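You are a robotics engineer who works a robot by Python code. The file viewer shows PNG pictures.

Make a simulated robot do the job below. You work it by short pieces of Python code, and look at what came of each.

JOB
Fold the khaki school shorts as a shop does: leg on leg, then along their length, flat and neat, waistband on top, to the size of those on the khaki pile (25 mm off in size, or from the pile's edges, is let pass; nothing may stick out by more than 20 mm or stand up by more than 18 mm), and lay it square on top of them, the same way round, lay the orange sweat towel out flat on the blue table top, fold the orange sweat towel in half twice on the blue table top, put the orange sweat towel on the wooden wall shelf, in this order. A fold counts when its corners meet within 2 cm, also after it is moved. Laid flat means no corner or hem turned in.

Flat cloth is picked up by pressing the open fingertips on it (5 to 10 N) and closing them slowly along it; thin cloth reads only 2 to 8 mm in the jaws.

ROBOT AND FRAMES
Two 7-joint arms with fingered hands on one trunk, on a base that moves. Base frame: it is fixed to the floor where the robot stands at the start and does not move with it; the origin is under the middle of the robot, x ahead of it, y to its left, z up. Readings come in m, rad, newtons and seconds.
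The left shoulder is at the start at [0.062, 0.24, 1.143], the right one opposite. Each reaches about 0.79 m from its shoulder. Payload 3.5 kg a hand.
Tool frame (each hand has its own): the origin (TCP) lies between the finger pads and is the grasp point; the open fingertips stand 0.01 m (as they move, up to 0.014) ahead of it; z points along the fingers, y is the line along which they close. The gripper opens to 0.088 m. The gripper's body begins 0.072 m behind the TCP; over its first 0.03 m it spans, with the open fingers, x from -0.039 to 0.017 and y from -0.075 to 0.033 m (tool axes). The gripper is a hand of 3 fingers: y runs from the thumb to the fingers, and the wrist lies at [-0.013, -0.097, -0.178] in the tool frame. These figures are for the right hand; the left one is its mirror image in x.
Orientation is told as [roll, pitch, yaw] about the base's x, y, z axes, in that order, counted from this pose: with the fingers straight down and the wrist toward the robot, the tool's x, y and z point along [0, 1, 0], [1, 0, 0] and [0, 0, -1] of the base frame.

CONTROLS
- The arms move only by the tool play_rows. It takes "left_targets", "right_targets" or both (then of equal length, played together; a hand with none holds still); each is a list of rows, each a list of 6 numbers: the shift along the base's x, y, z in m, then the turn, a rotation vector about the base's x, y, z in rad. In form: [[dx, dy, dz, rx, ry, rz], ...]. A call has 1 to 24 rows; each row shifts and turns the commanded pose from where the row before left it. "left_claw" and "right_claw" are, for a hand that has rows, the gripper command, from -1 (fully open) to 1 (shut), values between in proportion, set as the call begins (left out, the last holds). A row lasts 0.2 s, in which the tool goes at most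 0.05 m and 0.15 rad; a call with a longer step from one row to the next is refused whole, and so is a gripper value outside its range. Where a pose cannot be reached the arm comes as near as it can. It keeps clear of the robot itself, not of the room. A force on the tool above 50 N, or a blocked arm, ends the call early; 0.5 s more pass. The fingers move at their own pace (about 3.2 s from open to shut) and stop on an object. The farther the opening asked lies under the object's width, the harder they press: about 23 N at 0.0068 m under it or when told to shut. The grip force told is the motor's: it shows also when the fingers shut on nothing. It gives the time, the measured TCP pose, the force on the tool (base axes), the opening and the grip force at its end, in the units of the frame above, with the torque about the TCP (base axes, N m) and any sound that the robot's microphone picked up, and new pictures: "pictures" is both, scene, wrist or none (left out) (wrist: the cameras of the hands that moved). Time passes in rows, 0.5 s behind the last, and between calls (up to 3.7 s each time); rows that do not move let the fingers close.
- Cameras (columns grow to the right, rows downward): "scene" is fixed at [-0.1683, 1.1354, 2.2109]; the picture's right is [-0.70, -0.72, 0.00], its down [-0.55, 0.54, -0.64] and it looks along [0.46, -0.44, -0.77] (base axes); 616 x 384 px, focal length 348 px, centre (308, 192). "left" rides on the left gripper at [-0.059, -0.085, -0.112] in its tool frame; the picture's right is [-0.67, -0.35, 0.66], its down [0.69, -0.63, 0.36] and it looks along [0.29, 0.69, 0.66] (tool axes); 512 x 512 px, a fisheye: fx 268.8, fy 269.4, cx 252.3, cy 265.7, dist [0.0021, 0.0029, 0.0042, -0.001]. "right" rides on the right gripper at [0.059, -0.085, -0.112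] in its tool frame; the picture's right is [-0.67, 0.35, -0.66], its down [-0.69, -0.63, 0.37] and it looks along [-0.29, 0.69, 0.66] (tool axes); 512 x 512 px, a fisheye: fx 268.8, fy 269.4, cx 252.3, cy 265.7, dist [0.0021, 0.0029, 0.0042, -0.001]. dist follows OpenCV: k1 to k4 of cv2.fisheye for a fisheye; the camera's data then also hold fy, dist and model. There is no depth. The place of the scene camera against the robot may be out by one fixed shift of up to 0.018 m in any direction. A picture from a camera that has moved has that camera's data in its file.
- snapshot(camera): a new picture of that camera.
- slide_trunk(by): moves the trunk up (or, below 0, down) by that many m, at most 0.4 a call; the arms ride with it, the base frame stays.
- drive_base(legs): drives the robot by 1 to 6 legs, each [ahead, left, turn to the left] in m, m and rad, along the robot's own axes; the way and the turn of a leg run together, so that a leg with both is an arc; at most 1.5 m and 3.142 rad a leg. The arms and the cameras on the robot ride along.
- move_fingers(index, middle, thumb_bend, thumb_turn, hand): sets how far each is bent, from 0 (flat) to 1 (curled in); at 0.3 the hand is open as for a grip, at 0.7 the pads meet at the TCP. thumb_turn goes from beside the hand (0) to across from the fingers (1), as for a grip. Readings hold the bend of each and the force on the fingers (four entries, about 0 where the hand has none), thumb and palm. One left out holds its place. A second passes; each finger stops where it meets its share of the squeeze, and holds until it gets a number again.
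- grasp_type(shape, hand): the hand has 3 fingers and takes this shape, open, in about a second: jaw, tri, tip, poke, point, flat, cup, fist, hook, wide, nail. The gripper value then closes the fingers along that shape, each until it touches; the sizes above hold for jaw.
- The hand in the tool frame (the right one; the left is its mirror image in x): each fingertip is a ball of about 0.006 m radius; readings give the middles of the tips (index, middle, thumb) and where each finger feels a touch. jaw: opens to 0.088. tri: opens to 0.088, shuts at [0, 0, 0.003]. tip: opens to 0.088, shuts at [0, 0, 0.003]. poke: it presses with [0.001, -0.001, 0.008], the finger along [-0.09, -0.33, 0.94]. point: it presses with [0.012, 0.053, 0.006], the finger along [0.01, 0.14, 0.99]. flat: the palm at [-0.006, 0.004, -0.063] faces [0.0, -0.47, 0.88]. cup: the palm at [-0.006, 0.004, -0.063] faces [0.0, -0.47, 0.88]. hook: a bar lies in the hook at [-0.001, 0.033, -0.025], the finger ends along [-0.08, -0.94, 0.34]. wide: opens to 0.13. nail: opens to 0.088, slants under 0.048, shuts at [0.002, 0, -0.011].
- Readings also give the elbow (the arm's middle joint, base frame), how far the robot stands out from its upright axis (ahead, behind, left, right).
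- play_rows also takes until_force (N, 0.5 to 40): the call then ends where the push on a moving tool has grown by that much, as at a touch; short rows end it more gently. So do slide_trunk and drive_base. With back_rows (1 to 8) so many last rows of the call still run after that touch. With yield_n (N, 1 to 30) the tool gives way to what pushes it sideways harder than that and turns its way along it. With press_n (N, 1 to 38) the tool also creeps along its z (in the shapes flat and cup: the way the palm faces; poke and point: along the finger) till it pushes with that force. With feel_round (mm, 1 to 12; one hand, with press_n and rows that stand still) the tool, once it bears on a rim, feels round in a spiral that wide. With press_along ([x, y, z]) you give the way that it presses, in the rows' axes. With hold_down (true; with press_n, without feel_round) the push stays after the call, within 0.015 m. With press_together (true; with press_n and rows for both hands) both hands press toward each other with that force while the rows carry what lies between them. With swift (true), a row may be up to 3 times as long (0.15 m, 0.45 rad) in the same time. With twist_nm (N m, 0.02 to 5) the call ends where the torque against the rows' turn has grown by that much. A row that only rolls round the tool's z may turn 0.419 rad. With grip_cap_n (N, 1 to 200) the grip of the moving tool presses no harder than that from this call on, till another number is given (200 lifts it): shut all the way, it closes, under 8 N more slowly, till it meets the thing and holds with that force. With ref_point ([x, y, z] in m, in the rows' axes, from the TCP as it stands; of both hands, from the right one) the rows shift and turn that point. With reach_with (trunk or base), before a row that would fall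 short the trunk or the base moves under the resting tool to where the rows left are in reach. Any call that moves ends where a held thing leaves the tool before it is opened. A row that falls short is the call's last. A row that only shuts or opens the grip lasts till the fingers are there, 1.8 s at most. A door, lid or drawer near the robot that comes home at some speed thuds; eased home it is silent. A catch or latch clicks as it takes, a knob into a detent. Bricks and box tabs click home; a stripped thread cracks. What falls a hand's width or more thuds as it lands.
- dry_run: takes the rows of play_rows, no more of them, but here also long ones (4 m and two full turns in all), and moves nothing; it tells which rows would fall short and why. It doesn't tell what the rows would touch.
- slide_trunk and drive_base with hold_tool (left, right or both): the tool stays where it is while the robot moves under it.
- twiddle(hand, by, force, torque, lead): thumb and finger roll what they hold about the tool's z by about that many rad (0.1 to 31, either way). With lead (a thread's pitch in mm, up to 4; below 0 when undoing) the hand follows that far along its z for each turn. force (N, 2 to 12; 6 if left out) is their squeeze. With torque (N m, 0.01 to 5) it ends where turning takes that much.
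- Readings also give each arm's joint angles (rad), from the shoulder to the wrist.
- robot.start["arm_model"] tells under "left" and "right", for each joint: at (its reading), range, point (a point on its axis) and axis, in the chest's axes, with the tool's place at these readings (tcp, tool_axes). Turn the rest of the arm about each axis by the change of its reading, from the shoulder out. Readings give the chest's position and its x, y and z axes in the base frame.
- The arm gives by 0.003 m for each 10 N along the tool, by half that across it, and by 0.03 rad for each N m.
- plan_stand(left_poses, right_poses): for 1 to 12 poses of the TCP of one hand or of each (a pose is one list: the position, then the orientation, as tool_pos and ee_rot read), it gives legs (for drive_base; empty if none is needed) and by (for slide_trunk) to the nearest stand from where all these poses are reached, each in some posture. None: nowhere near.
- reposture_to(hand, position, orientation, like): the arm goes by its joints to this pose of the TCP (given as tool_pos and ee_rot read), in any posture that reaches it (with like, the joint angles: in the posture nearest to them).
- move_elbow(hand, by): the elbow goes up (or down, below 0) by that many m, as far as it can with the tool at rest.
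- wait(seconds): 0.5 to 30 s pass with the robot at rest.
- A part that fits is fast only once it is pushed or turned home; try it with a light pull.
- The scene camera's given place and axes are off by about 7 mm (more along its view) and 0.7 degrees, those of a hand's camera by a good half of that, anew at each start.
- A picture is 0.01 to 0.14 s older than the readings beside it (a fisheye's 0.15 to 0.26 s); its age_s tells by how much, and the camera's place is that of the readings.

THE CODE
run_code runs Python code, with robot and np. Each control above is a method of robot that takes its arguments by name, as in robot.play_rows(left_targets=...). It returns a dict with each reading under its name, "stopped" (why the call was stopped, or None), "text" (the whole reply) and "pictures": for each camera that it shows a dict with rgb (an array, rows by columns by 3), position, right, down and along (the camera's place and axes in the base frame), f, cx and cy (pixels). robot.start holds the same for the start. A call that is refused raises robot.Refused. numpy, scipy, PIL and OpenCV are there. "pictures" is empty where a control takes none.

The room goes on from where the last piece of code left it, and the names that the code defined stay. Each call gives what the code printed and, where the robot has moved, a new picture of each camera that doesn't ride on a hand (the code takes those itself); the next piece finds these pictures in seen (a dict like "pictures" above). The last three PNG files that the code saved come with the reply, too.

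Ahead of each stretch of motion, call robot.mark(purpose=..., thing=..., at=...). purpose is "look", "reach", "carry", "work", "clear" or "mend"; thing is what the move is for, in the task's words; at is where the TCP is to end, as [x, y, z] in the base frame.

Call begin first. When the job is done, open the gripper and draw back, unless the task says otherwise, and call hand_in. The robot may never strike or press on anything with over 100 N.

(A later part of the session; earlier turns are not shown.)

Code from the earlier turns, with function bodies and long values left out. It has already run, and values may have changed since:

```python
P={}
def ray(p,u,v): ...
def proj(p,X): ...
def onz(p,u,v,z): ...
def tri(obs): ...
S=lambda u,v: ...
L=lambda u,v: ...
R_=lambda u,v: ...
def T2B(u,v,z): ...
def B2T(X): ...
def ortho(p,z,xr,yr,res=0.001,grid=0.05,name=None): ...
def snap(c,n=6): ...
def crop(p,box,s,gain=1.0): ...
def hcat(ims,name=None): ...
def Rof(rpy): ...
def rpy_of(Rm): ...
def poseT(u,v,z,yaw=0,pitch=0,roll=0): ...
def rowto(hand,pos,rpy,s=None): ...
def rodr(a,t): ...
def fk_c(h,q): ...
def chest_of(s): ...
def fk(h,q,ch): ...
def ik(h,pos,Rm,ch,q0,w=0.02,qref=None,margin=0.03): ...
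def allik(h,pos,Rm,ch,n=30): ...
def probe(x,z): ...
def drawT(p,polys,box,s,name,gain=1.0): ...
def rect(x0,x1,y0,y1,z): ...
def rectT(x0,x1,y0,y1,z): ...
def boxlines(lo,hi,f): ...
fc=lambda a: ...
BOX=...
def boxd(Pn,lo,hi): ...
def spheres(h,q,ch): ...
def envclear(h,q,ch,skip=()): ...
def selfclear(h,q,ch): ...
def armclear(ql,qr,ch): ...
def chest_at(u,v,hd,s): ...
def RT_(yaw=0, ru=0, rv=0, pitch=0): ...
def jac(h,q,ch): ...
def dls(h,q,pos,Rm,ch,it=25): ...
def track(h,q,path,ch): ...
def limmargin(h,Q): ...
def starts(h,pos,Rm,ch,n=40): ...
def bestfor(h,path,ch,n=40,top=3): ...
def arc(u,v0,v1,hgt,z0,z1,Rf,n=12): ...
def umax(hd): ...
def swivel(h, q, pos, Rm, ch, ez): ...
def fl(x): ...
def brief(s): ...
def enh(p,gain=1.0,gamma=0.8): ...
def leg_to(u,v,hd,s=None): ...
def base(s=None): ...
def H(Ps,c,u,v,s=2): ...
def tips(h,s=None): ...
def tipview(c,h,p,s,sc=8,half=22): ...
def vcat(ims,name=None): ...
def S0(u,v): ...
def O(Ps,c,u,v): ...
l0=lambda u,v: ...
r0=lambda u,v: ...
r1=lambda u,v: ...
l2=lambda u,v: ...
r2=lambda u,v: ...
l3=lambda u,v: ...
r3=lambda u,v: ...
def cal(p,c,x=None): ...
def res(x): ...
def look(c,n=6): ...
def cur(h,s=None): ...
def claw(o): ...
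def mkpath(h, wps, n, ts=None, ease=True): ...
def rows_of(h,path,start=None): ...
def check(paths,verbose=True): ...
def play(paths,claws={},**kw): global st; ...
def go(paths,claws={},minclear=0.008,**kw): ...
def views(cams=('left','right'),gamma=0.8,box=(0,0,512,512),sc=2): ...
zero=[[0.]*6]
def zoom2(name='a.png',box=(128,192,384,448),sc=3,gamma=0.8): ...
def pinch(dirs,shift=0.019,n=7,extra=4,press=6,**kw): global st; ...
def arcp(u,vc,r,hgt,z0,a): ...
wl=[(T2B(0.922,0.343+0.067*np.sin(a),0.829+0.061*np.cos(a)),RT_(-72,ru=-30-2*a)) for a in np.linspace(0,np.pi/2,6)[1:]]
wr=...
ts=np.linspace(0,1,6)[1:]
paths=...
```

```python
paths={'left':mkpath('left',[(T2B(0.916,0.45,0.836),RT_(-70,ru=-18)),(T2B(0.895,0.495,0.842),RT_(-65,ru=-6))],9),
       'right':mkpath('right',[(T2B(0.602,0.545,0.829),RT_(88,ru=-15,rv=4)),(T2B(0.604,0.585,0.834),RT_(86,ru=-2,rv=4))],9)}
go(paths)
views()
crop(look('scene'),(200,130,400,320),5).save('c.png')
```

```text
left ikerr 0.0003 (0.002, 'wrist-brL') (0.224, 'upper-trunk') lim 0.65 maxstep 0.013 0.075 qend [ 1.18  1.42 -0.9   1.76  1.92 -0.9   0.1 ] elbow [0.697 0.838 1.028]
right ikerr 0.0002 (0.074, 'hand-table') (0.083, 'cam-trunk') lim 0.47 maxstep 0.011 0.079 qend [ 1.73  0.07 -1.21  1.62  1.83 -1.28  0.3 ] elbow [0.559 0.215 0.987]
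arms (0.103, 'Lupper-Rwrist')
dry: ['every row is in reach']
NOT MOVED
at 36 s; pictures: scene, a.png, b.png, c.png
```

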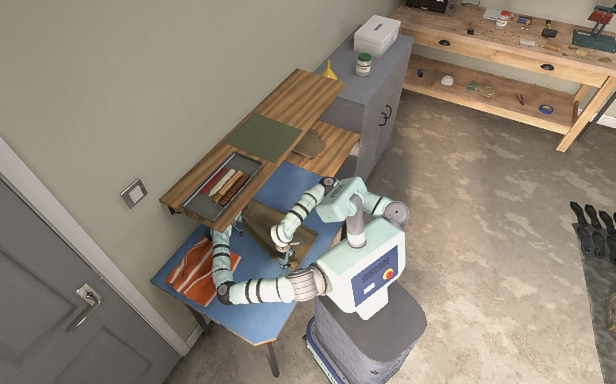

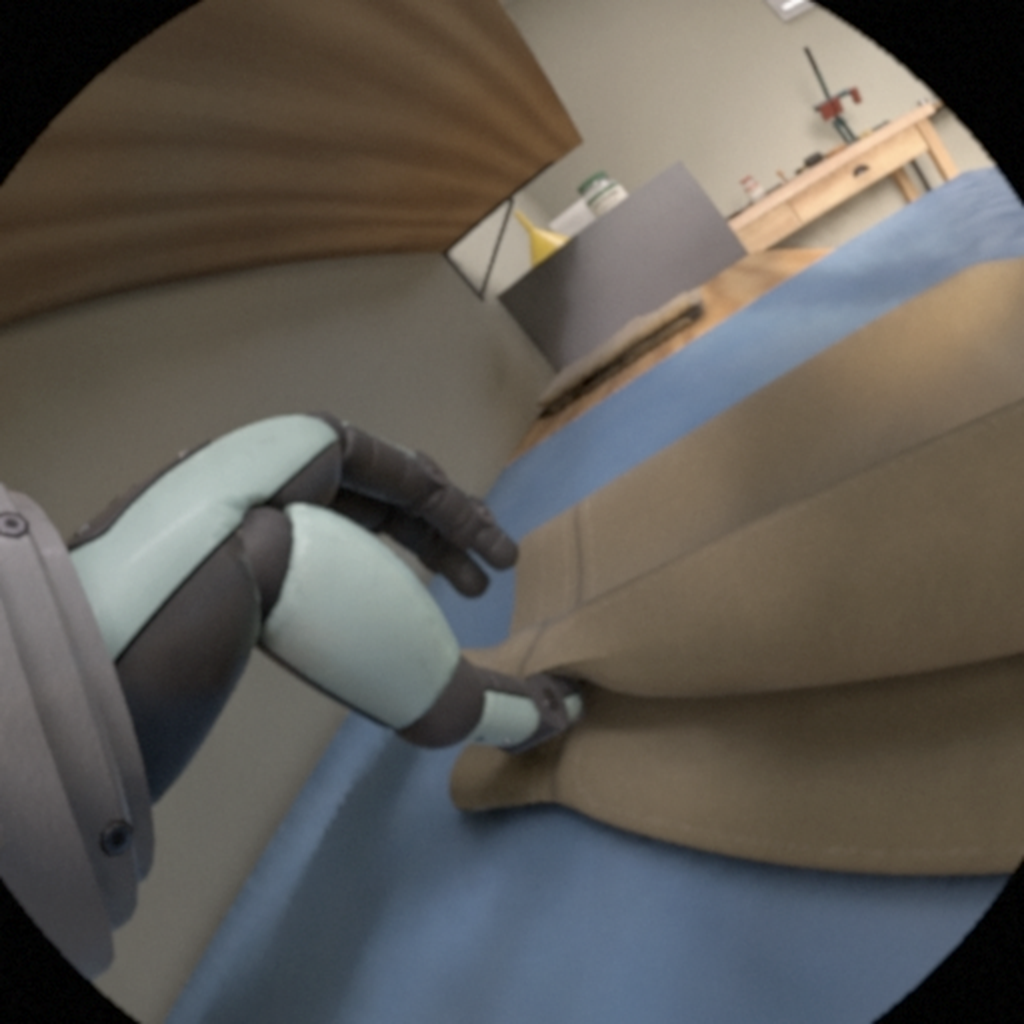

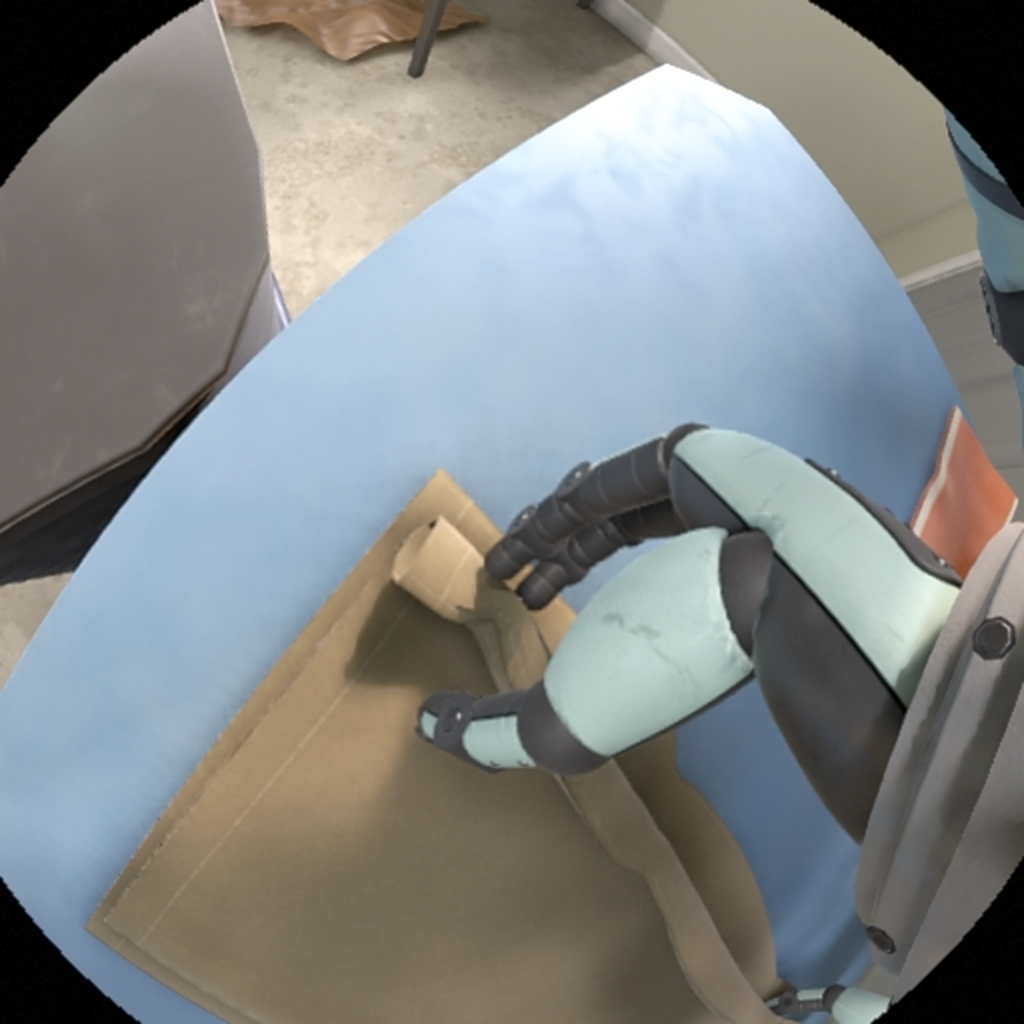

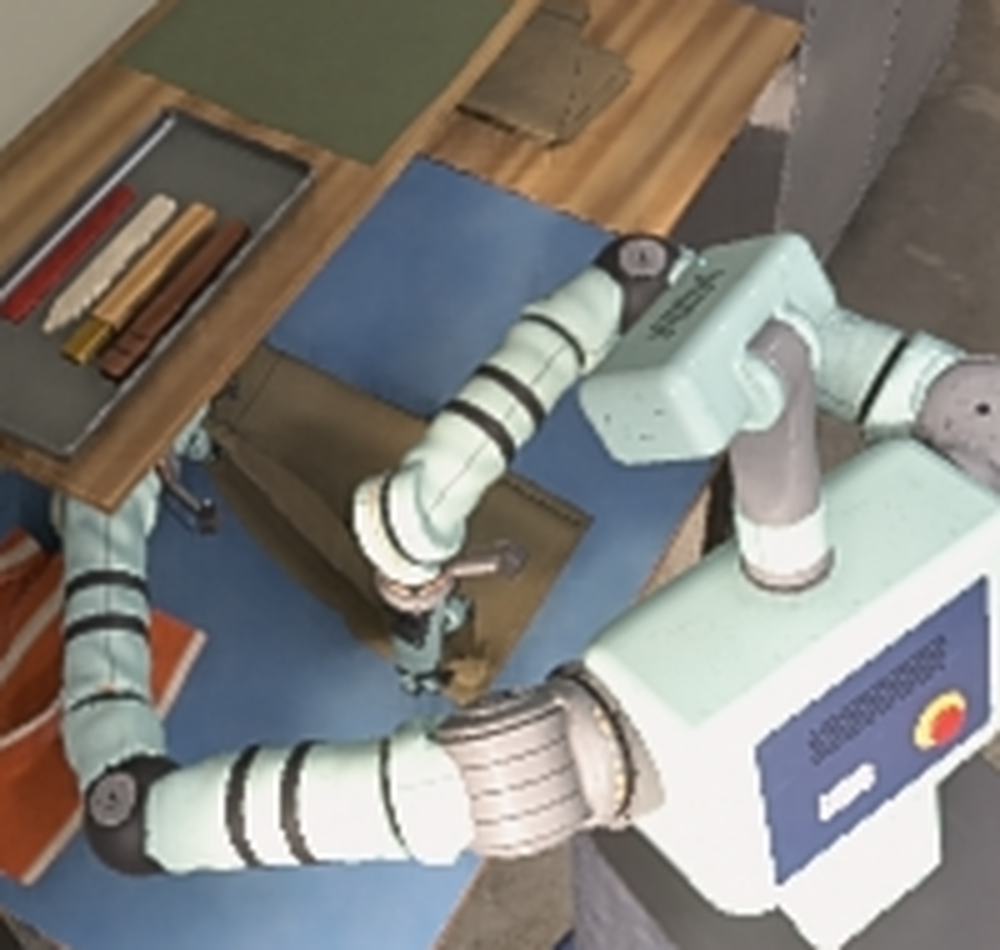

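```python
BOX['brR']=([0.95,-0.40,1.06],[1.1,-0.375,1.11]); BOX['brL']=([0.95,0.625,1.06],[1.1,0.65,1.11])
BOX['brR2']=([1.02,-0.40,1.0],[1.1,-0.375,1.11]); BOX['brL2']=([1.02,0.625,1.0],[1.1,0.65,1.11])
paths={'left':mkpath('left',[(T2B(0.914,0.45,0.836),RT_(-68,ru=-18)),(T2B(0.89,0.495,0.842),RT_(-62,ru=-6))],9),
       'right':mkpath('right',[(T2B(0.602,0.545,0.829),RT_(88,ru=-15,rv=4)),(T2B(0.604,0.585,0.834),RT_(86,ru=-2,rv=4))],9)}
if go(paths):
    views()
    crop(look('scene'),(200,130,400,320),5).save('c.png')
```

```text
left ikerr 0.0004 (0.028, 'wrist-towel') (0.225, 'upper-trunk') lim 0.66 maxstep 0.013 0.077 qend [ 1.2   1.44 -0.93  1.8   1.85 -0.87  0.21] elbow [0.695 0.841 1.033]
right ikerr 0.0002 (0.074, 'hand-table') (0.083, 'cam-trunk') lim 0.47 maxstep 0.011 0.079 qend [ 1.73  0.07 -1.21  1.62  1.83 -1.28  0.3 ] elbow [0.559 0.215 0.987]
arms (0.101, 'Lcam-Rwrist')
dry: ['every row is in reach']
t 38.1 stopped None
left T [0.8898 0.4952 0.8418] rot [-0.049, -0.096, -0.766] F [-1.8, -0.3, -1.0] open 0.0403 grip 0.1 ff [0.2, 0.1, 0.0, 0.1, 0.1, 0.0] q [1.213, 1.456, -0.946, 1.822, 1.834, -0.86, 0.236] (0.032, 'wrist-shelf')
right T [0.6045 0.5854 0.8342] rot [0.065, 0.045, 1.81] F [-0.6, 0.2, 0.1] open 0.04 grip 0.0 ff [0.0, 0.0, 0.0, 0.0, 0.0, 0.0] q [1.745, 0.075, -1.211, 1.625, 1.838, -1.276, 0.307] (0.085, 'hand-table')
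  >> left joints allow a turn about the tool's z of: [1.571, -1.92]
  >> right joints allow a turn about the tool's z of: [1.047, -0.698]
at 38 s; pictures: scene, a.png, b.png, c.png
```

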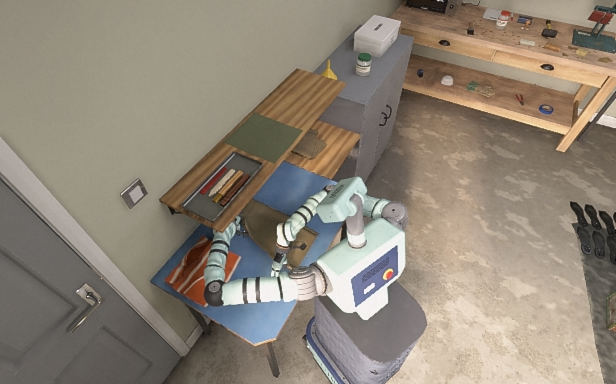

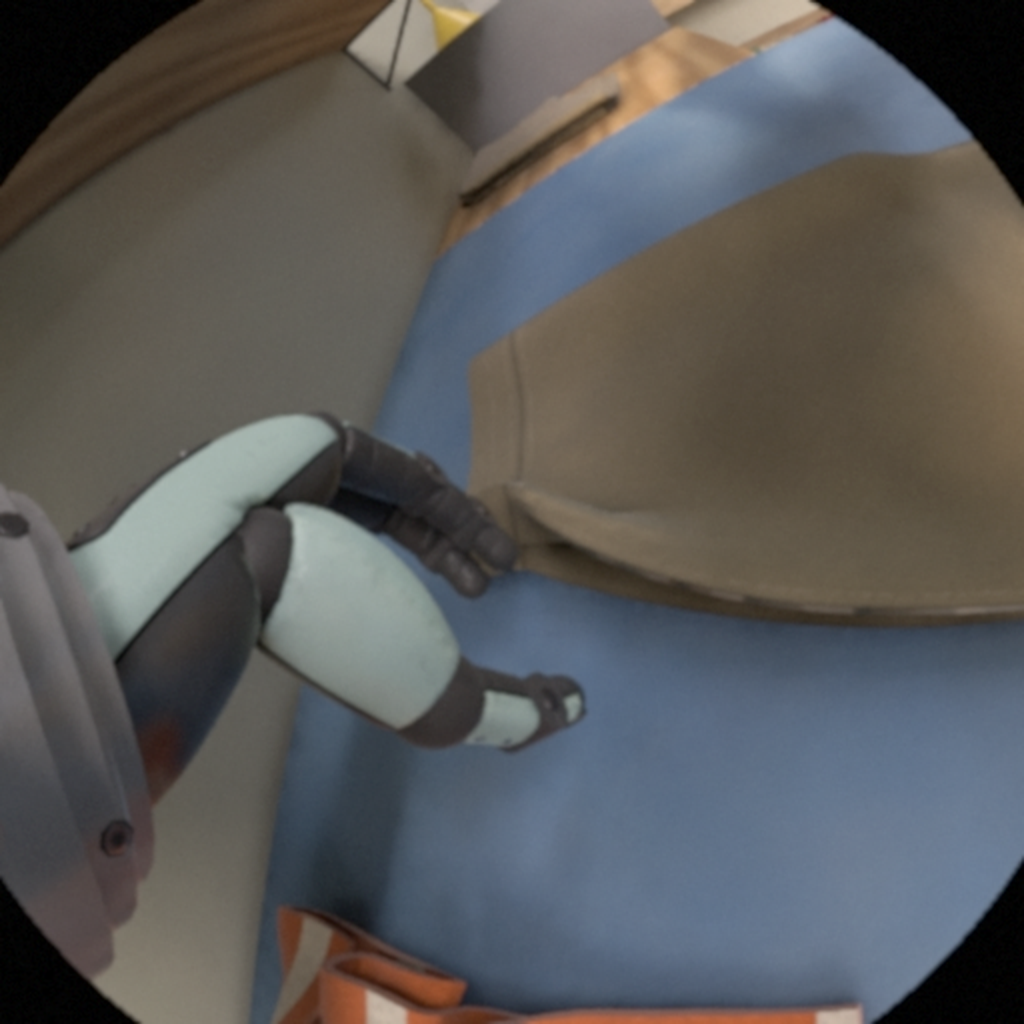

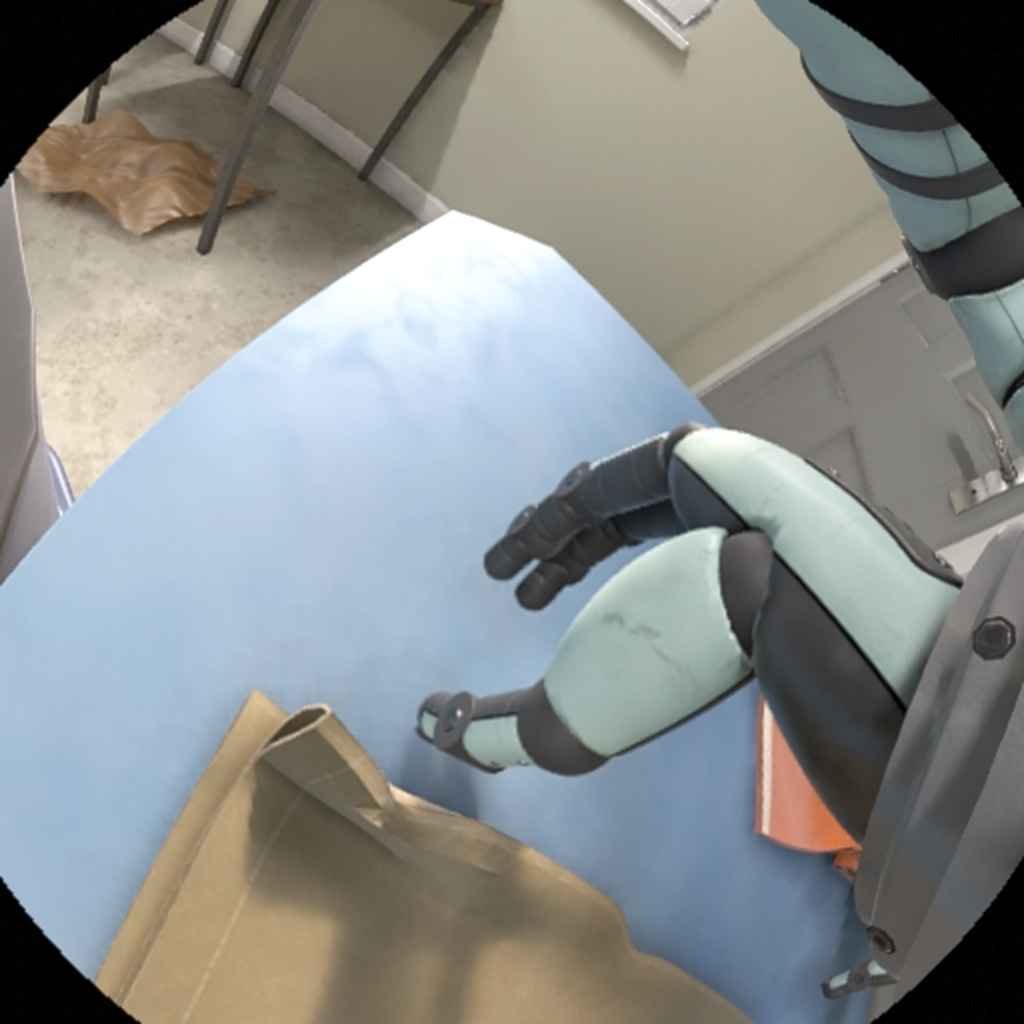

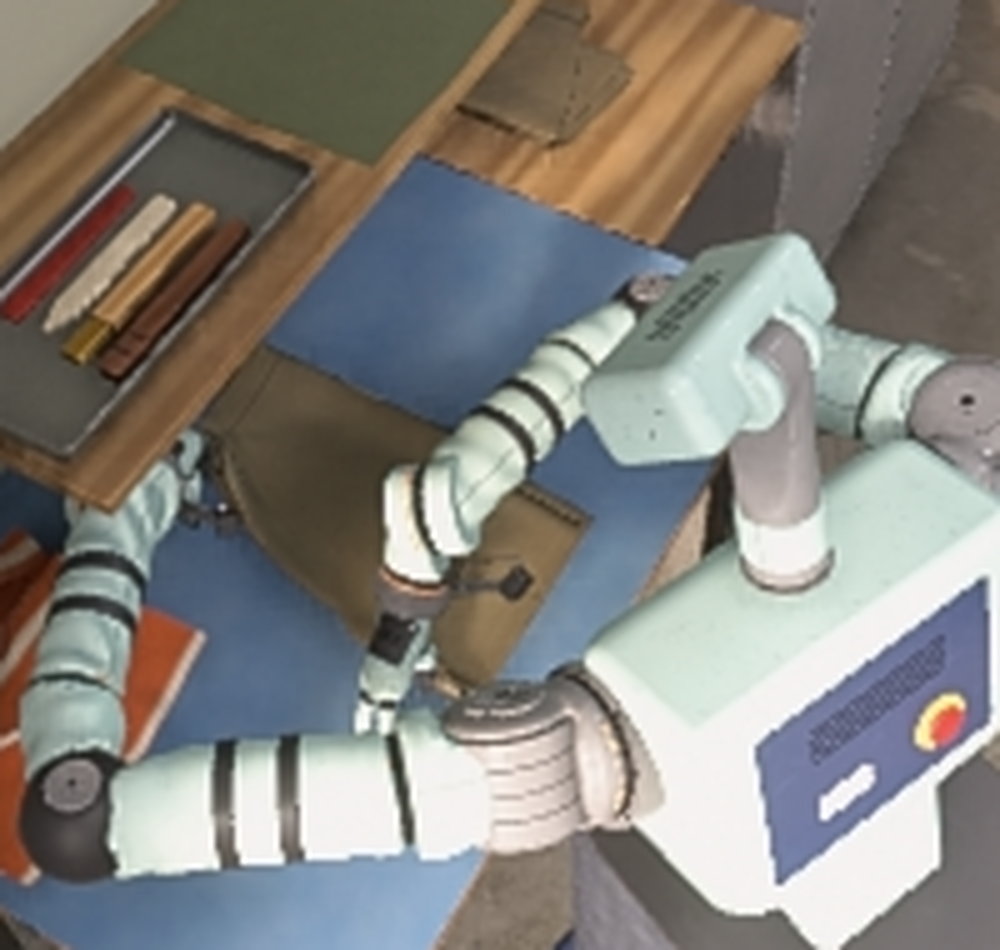

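```python
for c in ('left','right'): P[c]=look(c,10)
crop(enh(P['right']),(100,320,300,480),7).save('a.png')
crop(enh(P['left'],1.3),(210,200,370,330),8).save('b.png')
hcat([ortho(enh(P['right']),0.808,(0.5,1.0),(0.25,0.62),res=0.0006,grid=0.025),ortho(enh(P['left']),0.808,(0.5,1.0),(0.25,0.62),res=0.0006,grid=0.025),ortho(enh(look('scene')),0.81,(0.5,1.0),(0.25,0.62),res=0.0006,grid=0.025)],'c.png')
P4=dict(P)
```

```text
at 38 s; pictures: a.png, b.png, c.png
```

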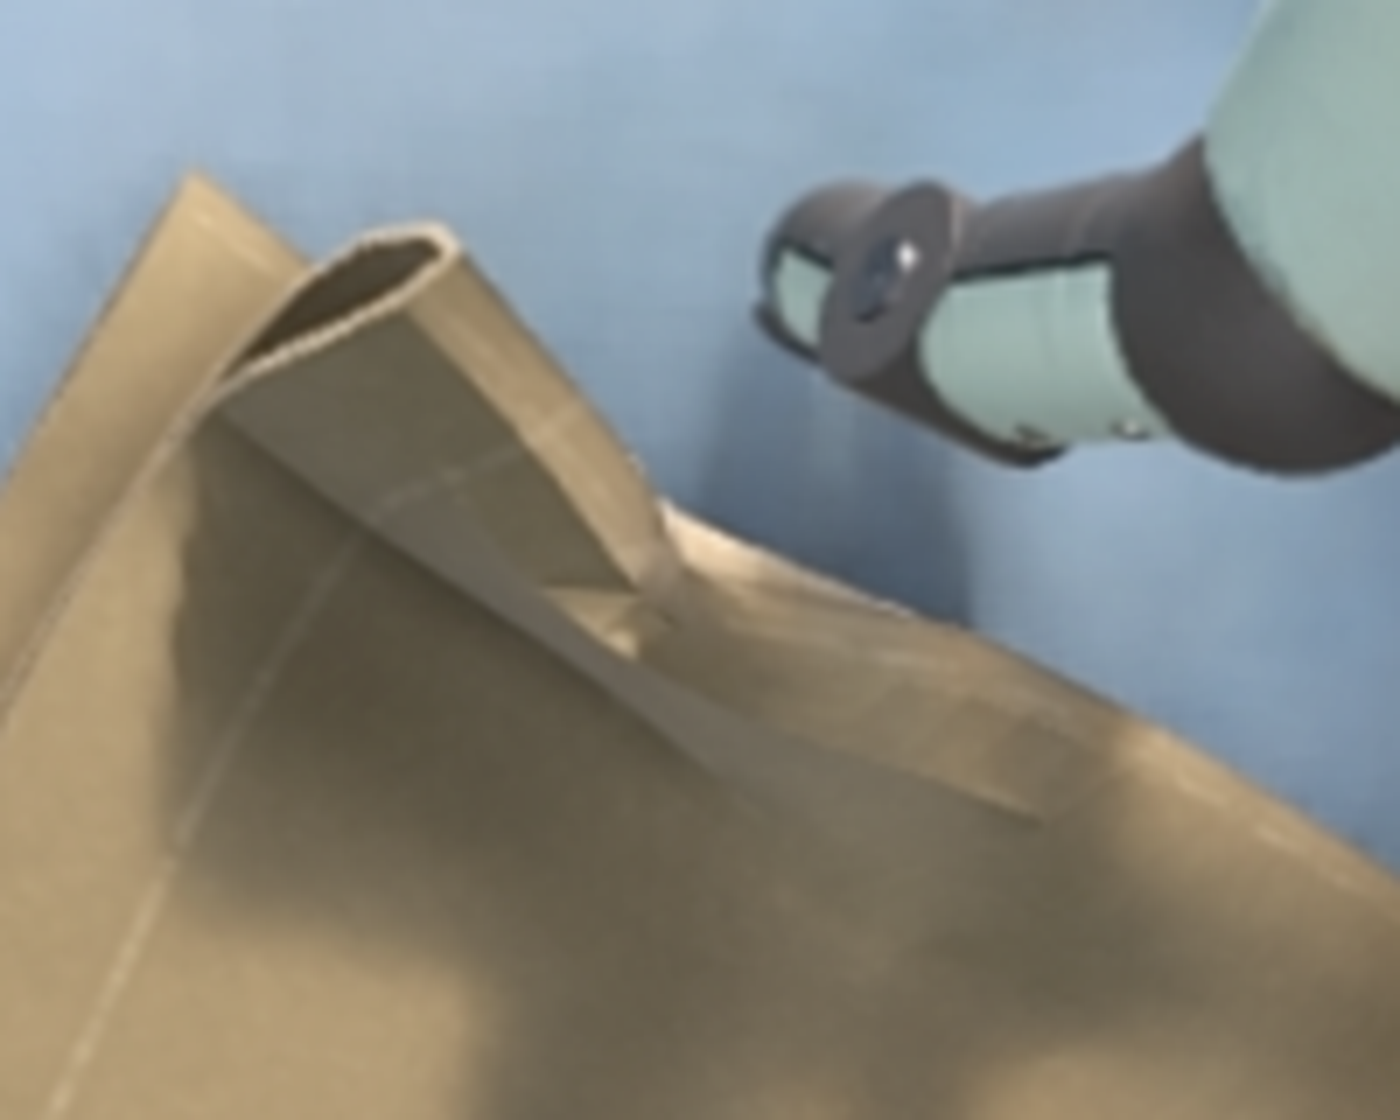

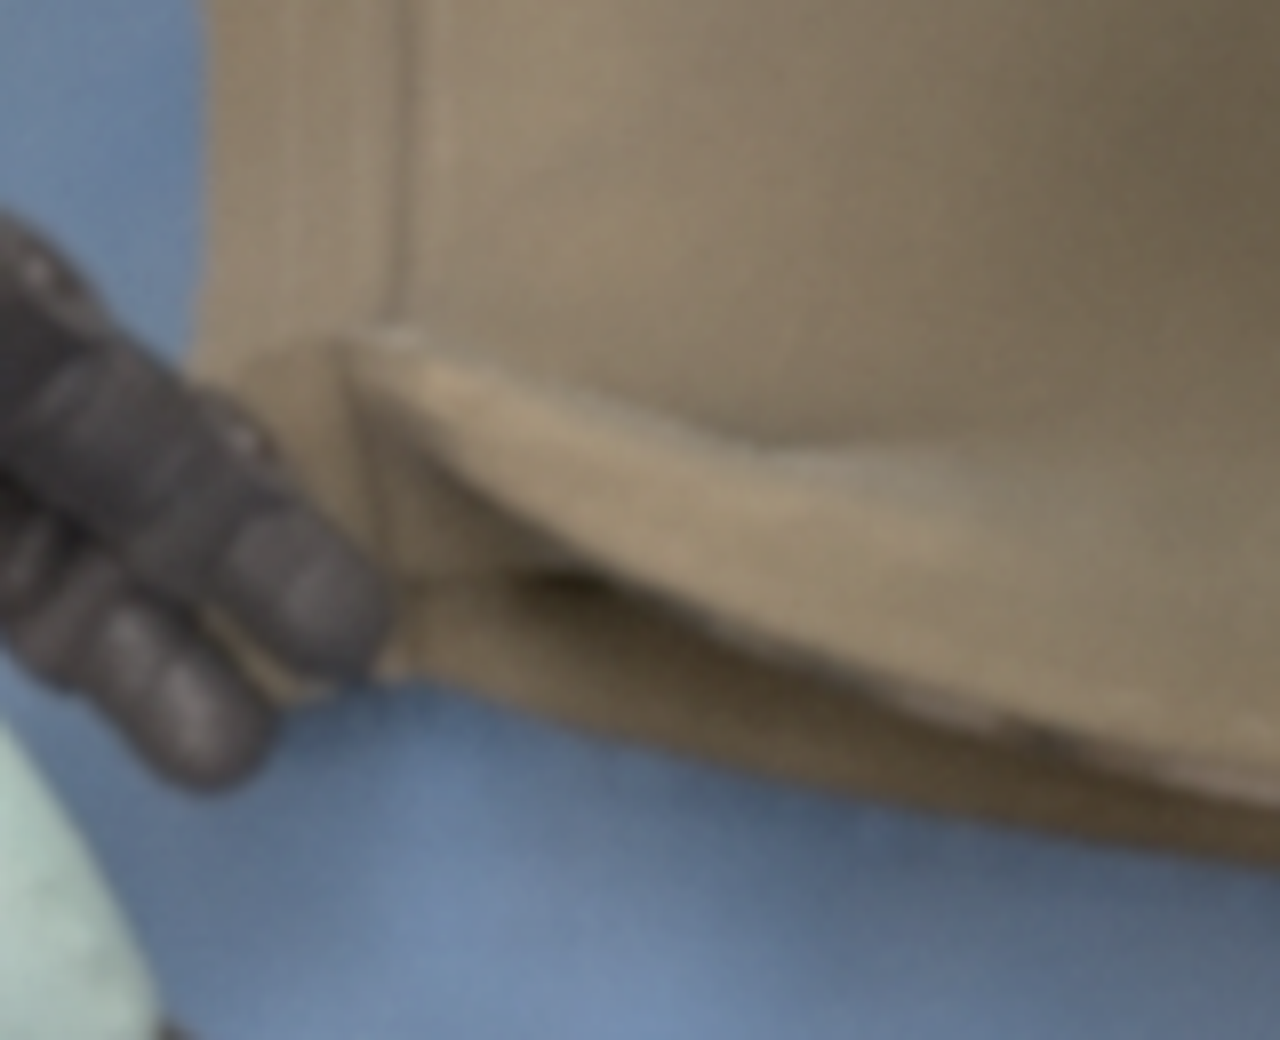

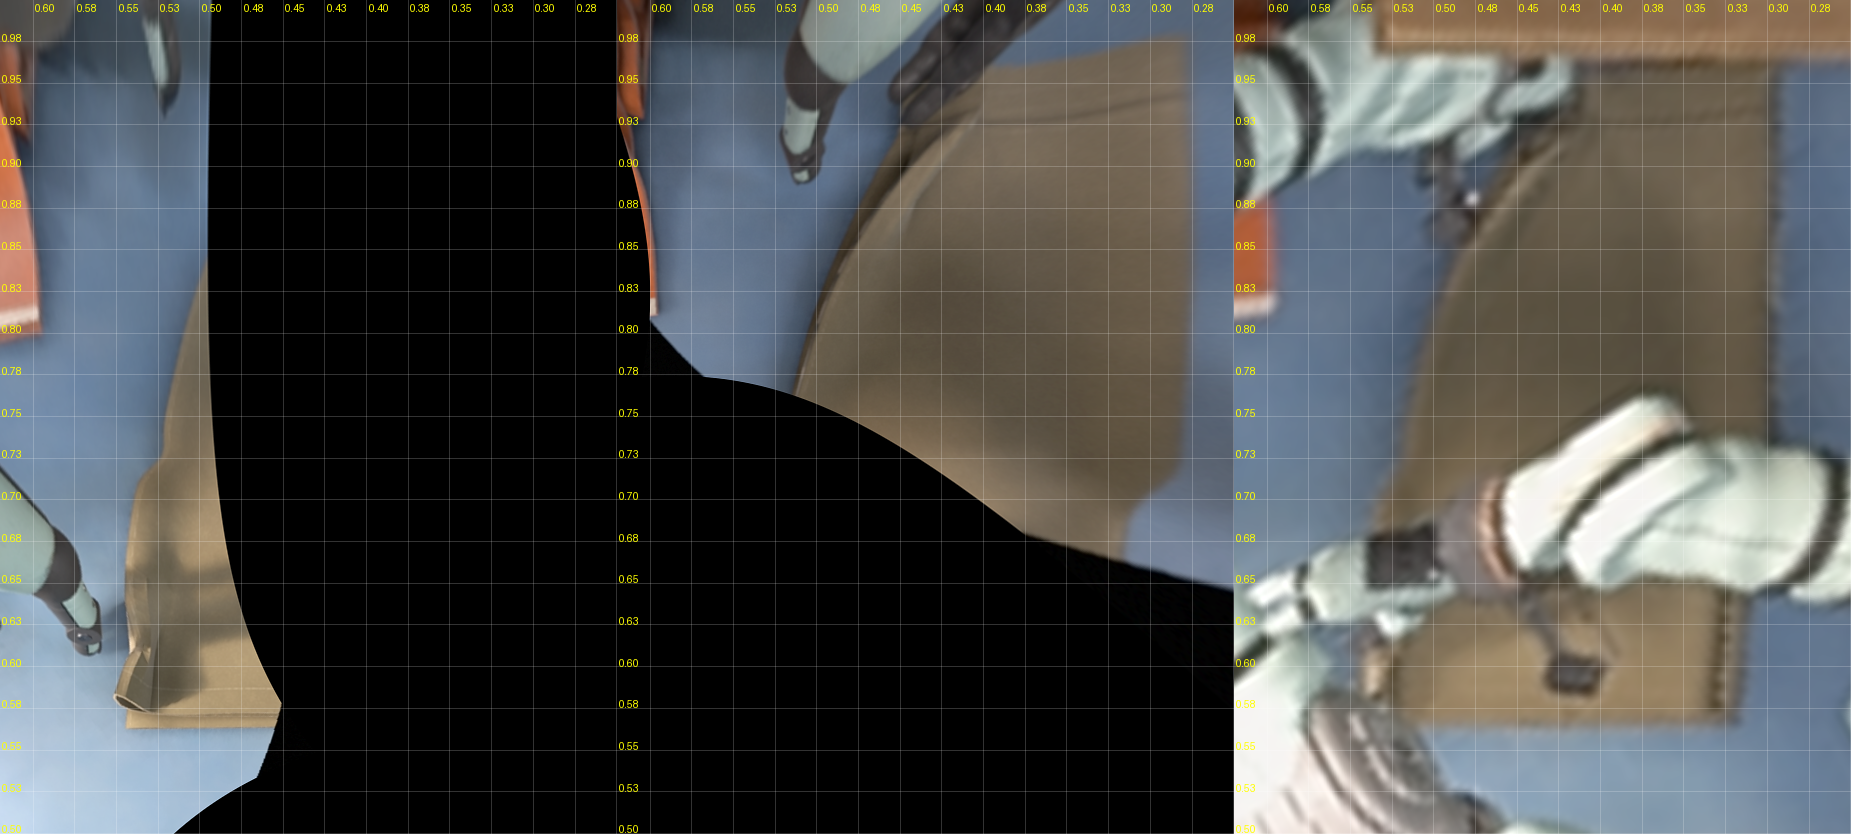

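```python
robot.mark(purpose='work',thing='khaki school shorts: smooth the pinched corners',at=fl(T2B(0.597,0.50,0.817)))
paths={'right':mkpath('right',[(T2B(0.60,0.57,0.862),RT_(88)),(T2B(0.597,0.51,0.862),RT_(88)),(T2B(0.596,0.497,0.824),RT_(88))],10),
       'left':mkpath('left',[(T2B(0.905,0.45,0.852),RT_(-70,ru=-8)),(T2B(0.918,0.40,0.848),RT_(-75,ru=-4)),(T2B(0.920,0.388,0.826),RT_(-78))],10)}
if go(paths,{'left':0.008,'right':0.008}):
    st=robot.play_rows(left_targets=zero*7,right_targets=zero*7,press_n=4); brief(st)
    print([B2T(t) for t in tips('left')],[B2T(t) for t in tips('right')])
    zoom2()
```

```text
right ikerr 0.0003 (0.073, 'hand-table') (0.079, 'cam-trunk') lim 0.48 maxstep 0.024 0.027 qend [ 1.59  0.36 -1.19  1.91  1.79 -1.27  0.22] elbow [0.534 0.124 0.966]
left ikerr 0.0003 (0.025, 'wrist-shelf') (0.207, 'upper-trunk') lim 0.72 maxstep 0.020 0.046 qend [ 1.44  1.02 -1.02  1.36  1.97 -1.15 -0.06] elbow [0.747 0.721 1.002]
arms (0.105, 'Lcam-Rwrist')
dry: ['every row is in reach']
t 40.6 stopped None
left T [0.9202 0.3873 0.8262] rot [-0.005, 0.002, -1.065] F [0.5, -0.9, 0.6] open 0.007 grip 0.0 ff [0.0, 0.0, 0.0, 0.1, 0.0, 0.1] q [1.435, 1.012, -1.007, 1.363, 1.979, -1.166, -0.052] (0.037, 'wrist-shelf')
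right T [0.5957 0.497  0.8241] rot [-0.002, 0.0, 1.838] F [-0.3, 0.4, 0.7] open 0.009 grip 0.1 ff [0.0, 0.0, 0.0, 0.0, 0.0, 0.0] q [1.587, 0.358, -1.182, 1.929, 1.778, -1.279, 0.237] (0.075, 'hand-table')
  >> left joints allow a turn about the tool's z of: [0.873, -2.793]
  >> right joints allow a turn about the tool's z of: [1.745, -1.571]
t 42.2 stopped None
left T [0.92   0.3874 0.8195] rot [-0.005, 0.002, -1.065] F [-0.5, 0.3, 1.1] open 0.007 grip 0.0 ff [0.0, 0.1, 0.1, 0.0, 0.0, 0.0] q [1.422, 1.007, -1.007, 1.361, 1.969, -1.152, -0.061] (0.045, 'wrist-shelf')
right T [0.5964 0.4967 0.8193] rot [-0.002, 0.0, 1.838] F [0.5, 0.5, 1.2] open 0.009 grip 0.1 ff [0.0, 0.1, 0.1, 0.0, 0.0, 0.0] q [1.576, 0.356, -1.187, 1.923, 1.768, -1.274, 0.229] (0.071, 'hand-table')
  >> left_mean force: [0.24, -0.18, 0.97]
  >> right_mean force: [-0.21, 0.38, 1.12]
  >> left joints allow a turn about the tool's z of: [0.873, -2.793]
  >> right joints allow a turn about the tool's z of: [1.745, -1.571]
[array([0.9166, 0.3776, 0.8166]), array([0.9308, 0.3802, 0.8163]), array([0.9176, 0.3981, 0.816 ])] [array([0.5921, 0.507 , 0.817 ]), array([0.606 , 0.5066, 0.8163]), array([0.5954, 0.4857, 0.8175])]
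at 42 s; pictures: scene, a.png
```

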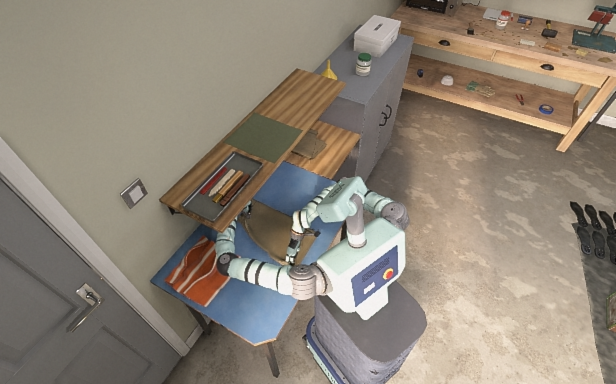

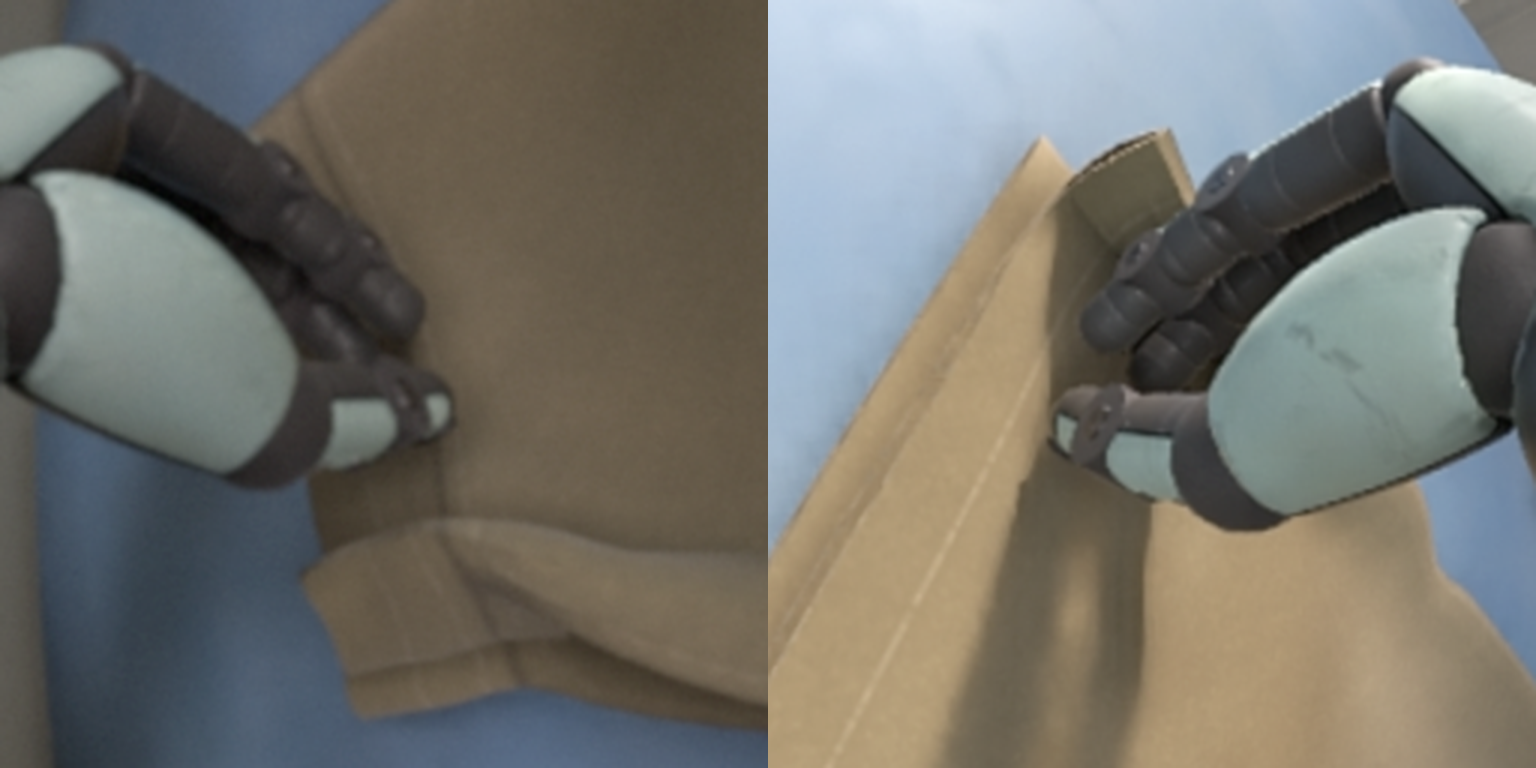

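```python
dn=[[0,0,-0.002,0,0,0]]*2
st=robot.play_rows(left_targets=dn+zero*3,right_targets=dn+zero*3,press_n=5); brief(st)
yl=cur('left')[1][:,1]; yr=cur('right')[1][:,1]
n=9
st=robot.play_rows(left_targets=[fl(-yl*0.023/n)+[0,0,0]]*n,right_targets=[fl(yr*0.022/n)+[0,0,0]]*n,left_claw=claw(0.054),right_claw=claw(0.054),press_n=5); brief(st)
print([B2T(t) for t in tips('left')],[B2T(t) for t in tips('right')])
zoom2()
```

```text
t 43.7 stopped None
left T [0.9202 0.3877 0.8149] rot [-0.003, 0.0, -1.065] F [-0.6, -0.3, 4.4] open 0.0087 grip 0.1 ff [0.1, 0.1, 0.0, 0.0, 0.0, 0.0] q [1.414, 1.002, -1.005, 1.356, 1.962, -1.145, -0.07] (0.048, 'wrist-shelf')
right T [0.5957 0.4968 0.8142] rot [-0.002, 0.0, 1.836] F [2.2, -0.2, 2.4] open 0.009 grip 0.1 ff [0.1, 0.0, 0.0, 0.0, 0.0, 0.1] q [1.566, 0.353, -1.194, 1.922, 1.756, -1.269, 0.222] (0.066, 'hand-table')
  >> left_mean force: [0.07, 0.1, 4.12]
  >> right_mean force: [0.59, 0.11, 2.72]
  >> left joints allow a turn about the tool's z of: [0.873, -2.793]
  >> right joints allow a turn about the tool's z of: [1.745, -1.571]
t 46.0 stopped None
left T [0.9151 0.4088 0.8139] rot [-0.003, -0.003, -1.065] F [0.9, -3.5, 8.7] open 0.0235 grip 1.7 ff [0.0, 0.0, 0.1, 0.0, 0.0, 0.0] q [1.37, 1.066, -0.986, 1.422, 1.972, -1.131, -0.082] (0.05, 'wrist-shelf')
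right T [0.5967 0.5187 0.8125] rot [-0.003, 0.002, 1.838] F [1.4, -0.1, 6.4] open 0.0223 grip 1.1 ff [0.0, 0.0, 0.1, 0.0, 0.0, 0.0] q [1.585, 0.284, -1.21, 1.868, 1.731, -1.262, 0.241] (0.063, 'hand-table')
  >> left joints allow a turn about the tool's z of: [1.047, -2.269]
  >> right joints allow a turn about the tool's z of: [1.745, -1.571]
[array([0.9124, 0.3948, 0.8108]), array([0.927 , 0.3931, 0.8101]), array([0.9111, 0.425 , 0.8117])] [array([0.5926, 0.5333, 0.8099]), array([0.6062, 0.5357, 0.8097]), array([0.5961, 0.5032, 0.8109])]
at 46 s; pictures: scene, a.png
```

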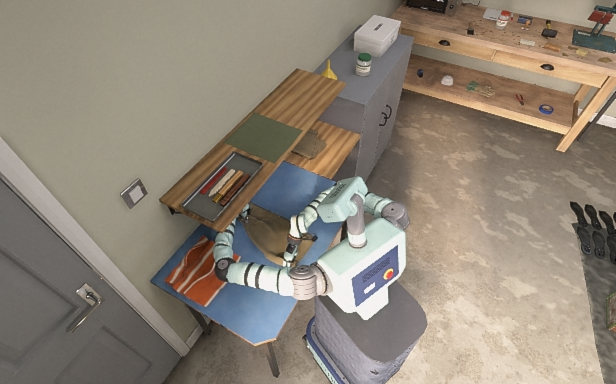

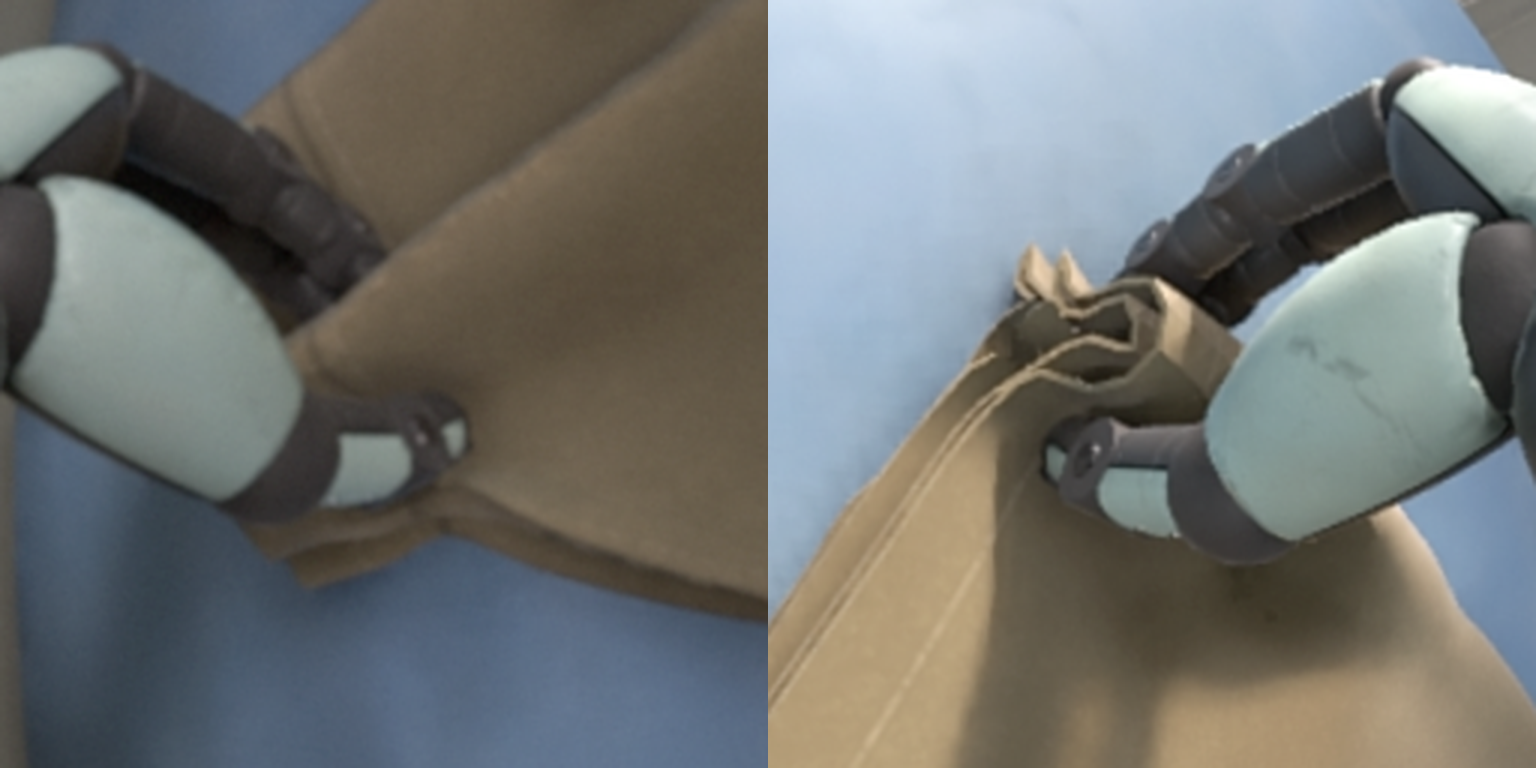

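```python
print(st['text'])
views()
crop(look('scene'),(200,130,400,320),5).save('c.png')
```

```text
t: 46.0
left_tool_pos: [0.751, 0.6638, 0.8139]
left_ee_rot: [-0.003, -0.003, -1.065]
left_contact_force: [0.9, -3.5, 8.7]
left_ft_torque: [0.06, -0.06, -0.09]
left_opening: 0.0235
left_finger_force: 1.7
left_shape: jaw
left_bend: [0.64, 0.59, 0.59, 1.0]
left_finger forces: [0.0, 0.0, 0.1, 0.0, 0.0, 0.0]
left_fingertips: [[-0.0055, 0.0132, 0.0032], [0.0085, 0.0178, 0.0038], [-0.0007, -0.0166, 0.0022]]
left_joint angles: [1.37, 1.066, -0.986, 1.422, 1.972, -1.131, -0.082]
left_elbow: [0.483, 0.929, 0.996]
right_tool_pos: [0.4143, 0.6734, 0.8125]
right_ee_rot: [-0.003, 0.002, 1.838]
right_contact_force: [1.4, -0.1, 6.4]
right_ft_torque: [-0.07, -0.18, 0.13]
right_opening: 0.0223
right_finger_force: 1.1
right_shape: jaw
right_bend: [0.63, 0.6, 0.59, 1.0]
right_finger forces: [0.0, 0.0, 0.1, 0.0, 0.0, 0.0]
right_fingertips: [[0.0047, 0.0145, 0.0026], [-0.0089, 0.0173, 0.0028], [0.0001, -0.0155, 0.0016]]
right_joint angles: [1.585, 0.284, -1.21, 1.868, 1.731, -1.262, 0.241]
right_elbow: [0.469, 0.299, 0.959]
left joints allow a turn about the tool's z of: [1.047, -2.269]
right joints allow a turn about the tool's z of: [1.745, -1.571]
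trunk travel left (down, up): [-0.124, 0.331]
robot x, y, heading: [0.0898, 0.5463, -0.119]
stands out: [0.69, 0.26, 0.5, 0.3]
chest position: [0.146, 0.5387, 1.0371]
chest axes: [[0.9513, -0.1137, -0.2865], [0.1185, 0.9929, -0.0004], [0.2846, -0.0336, 0.9581]]
at 46 s; pictures: a.png, b.png, c.png
```

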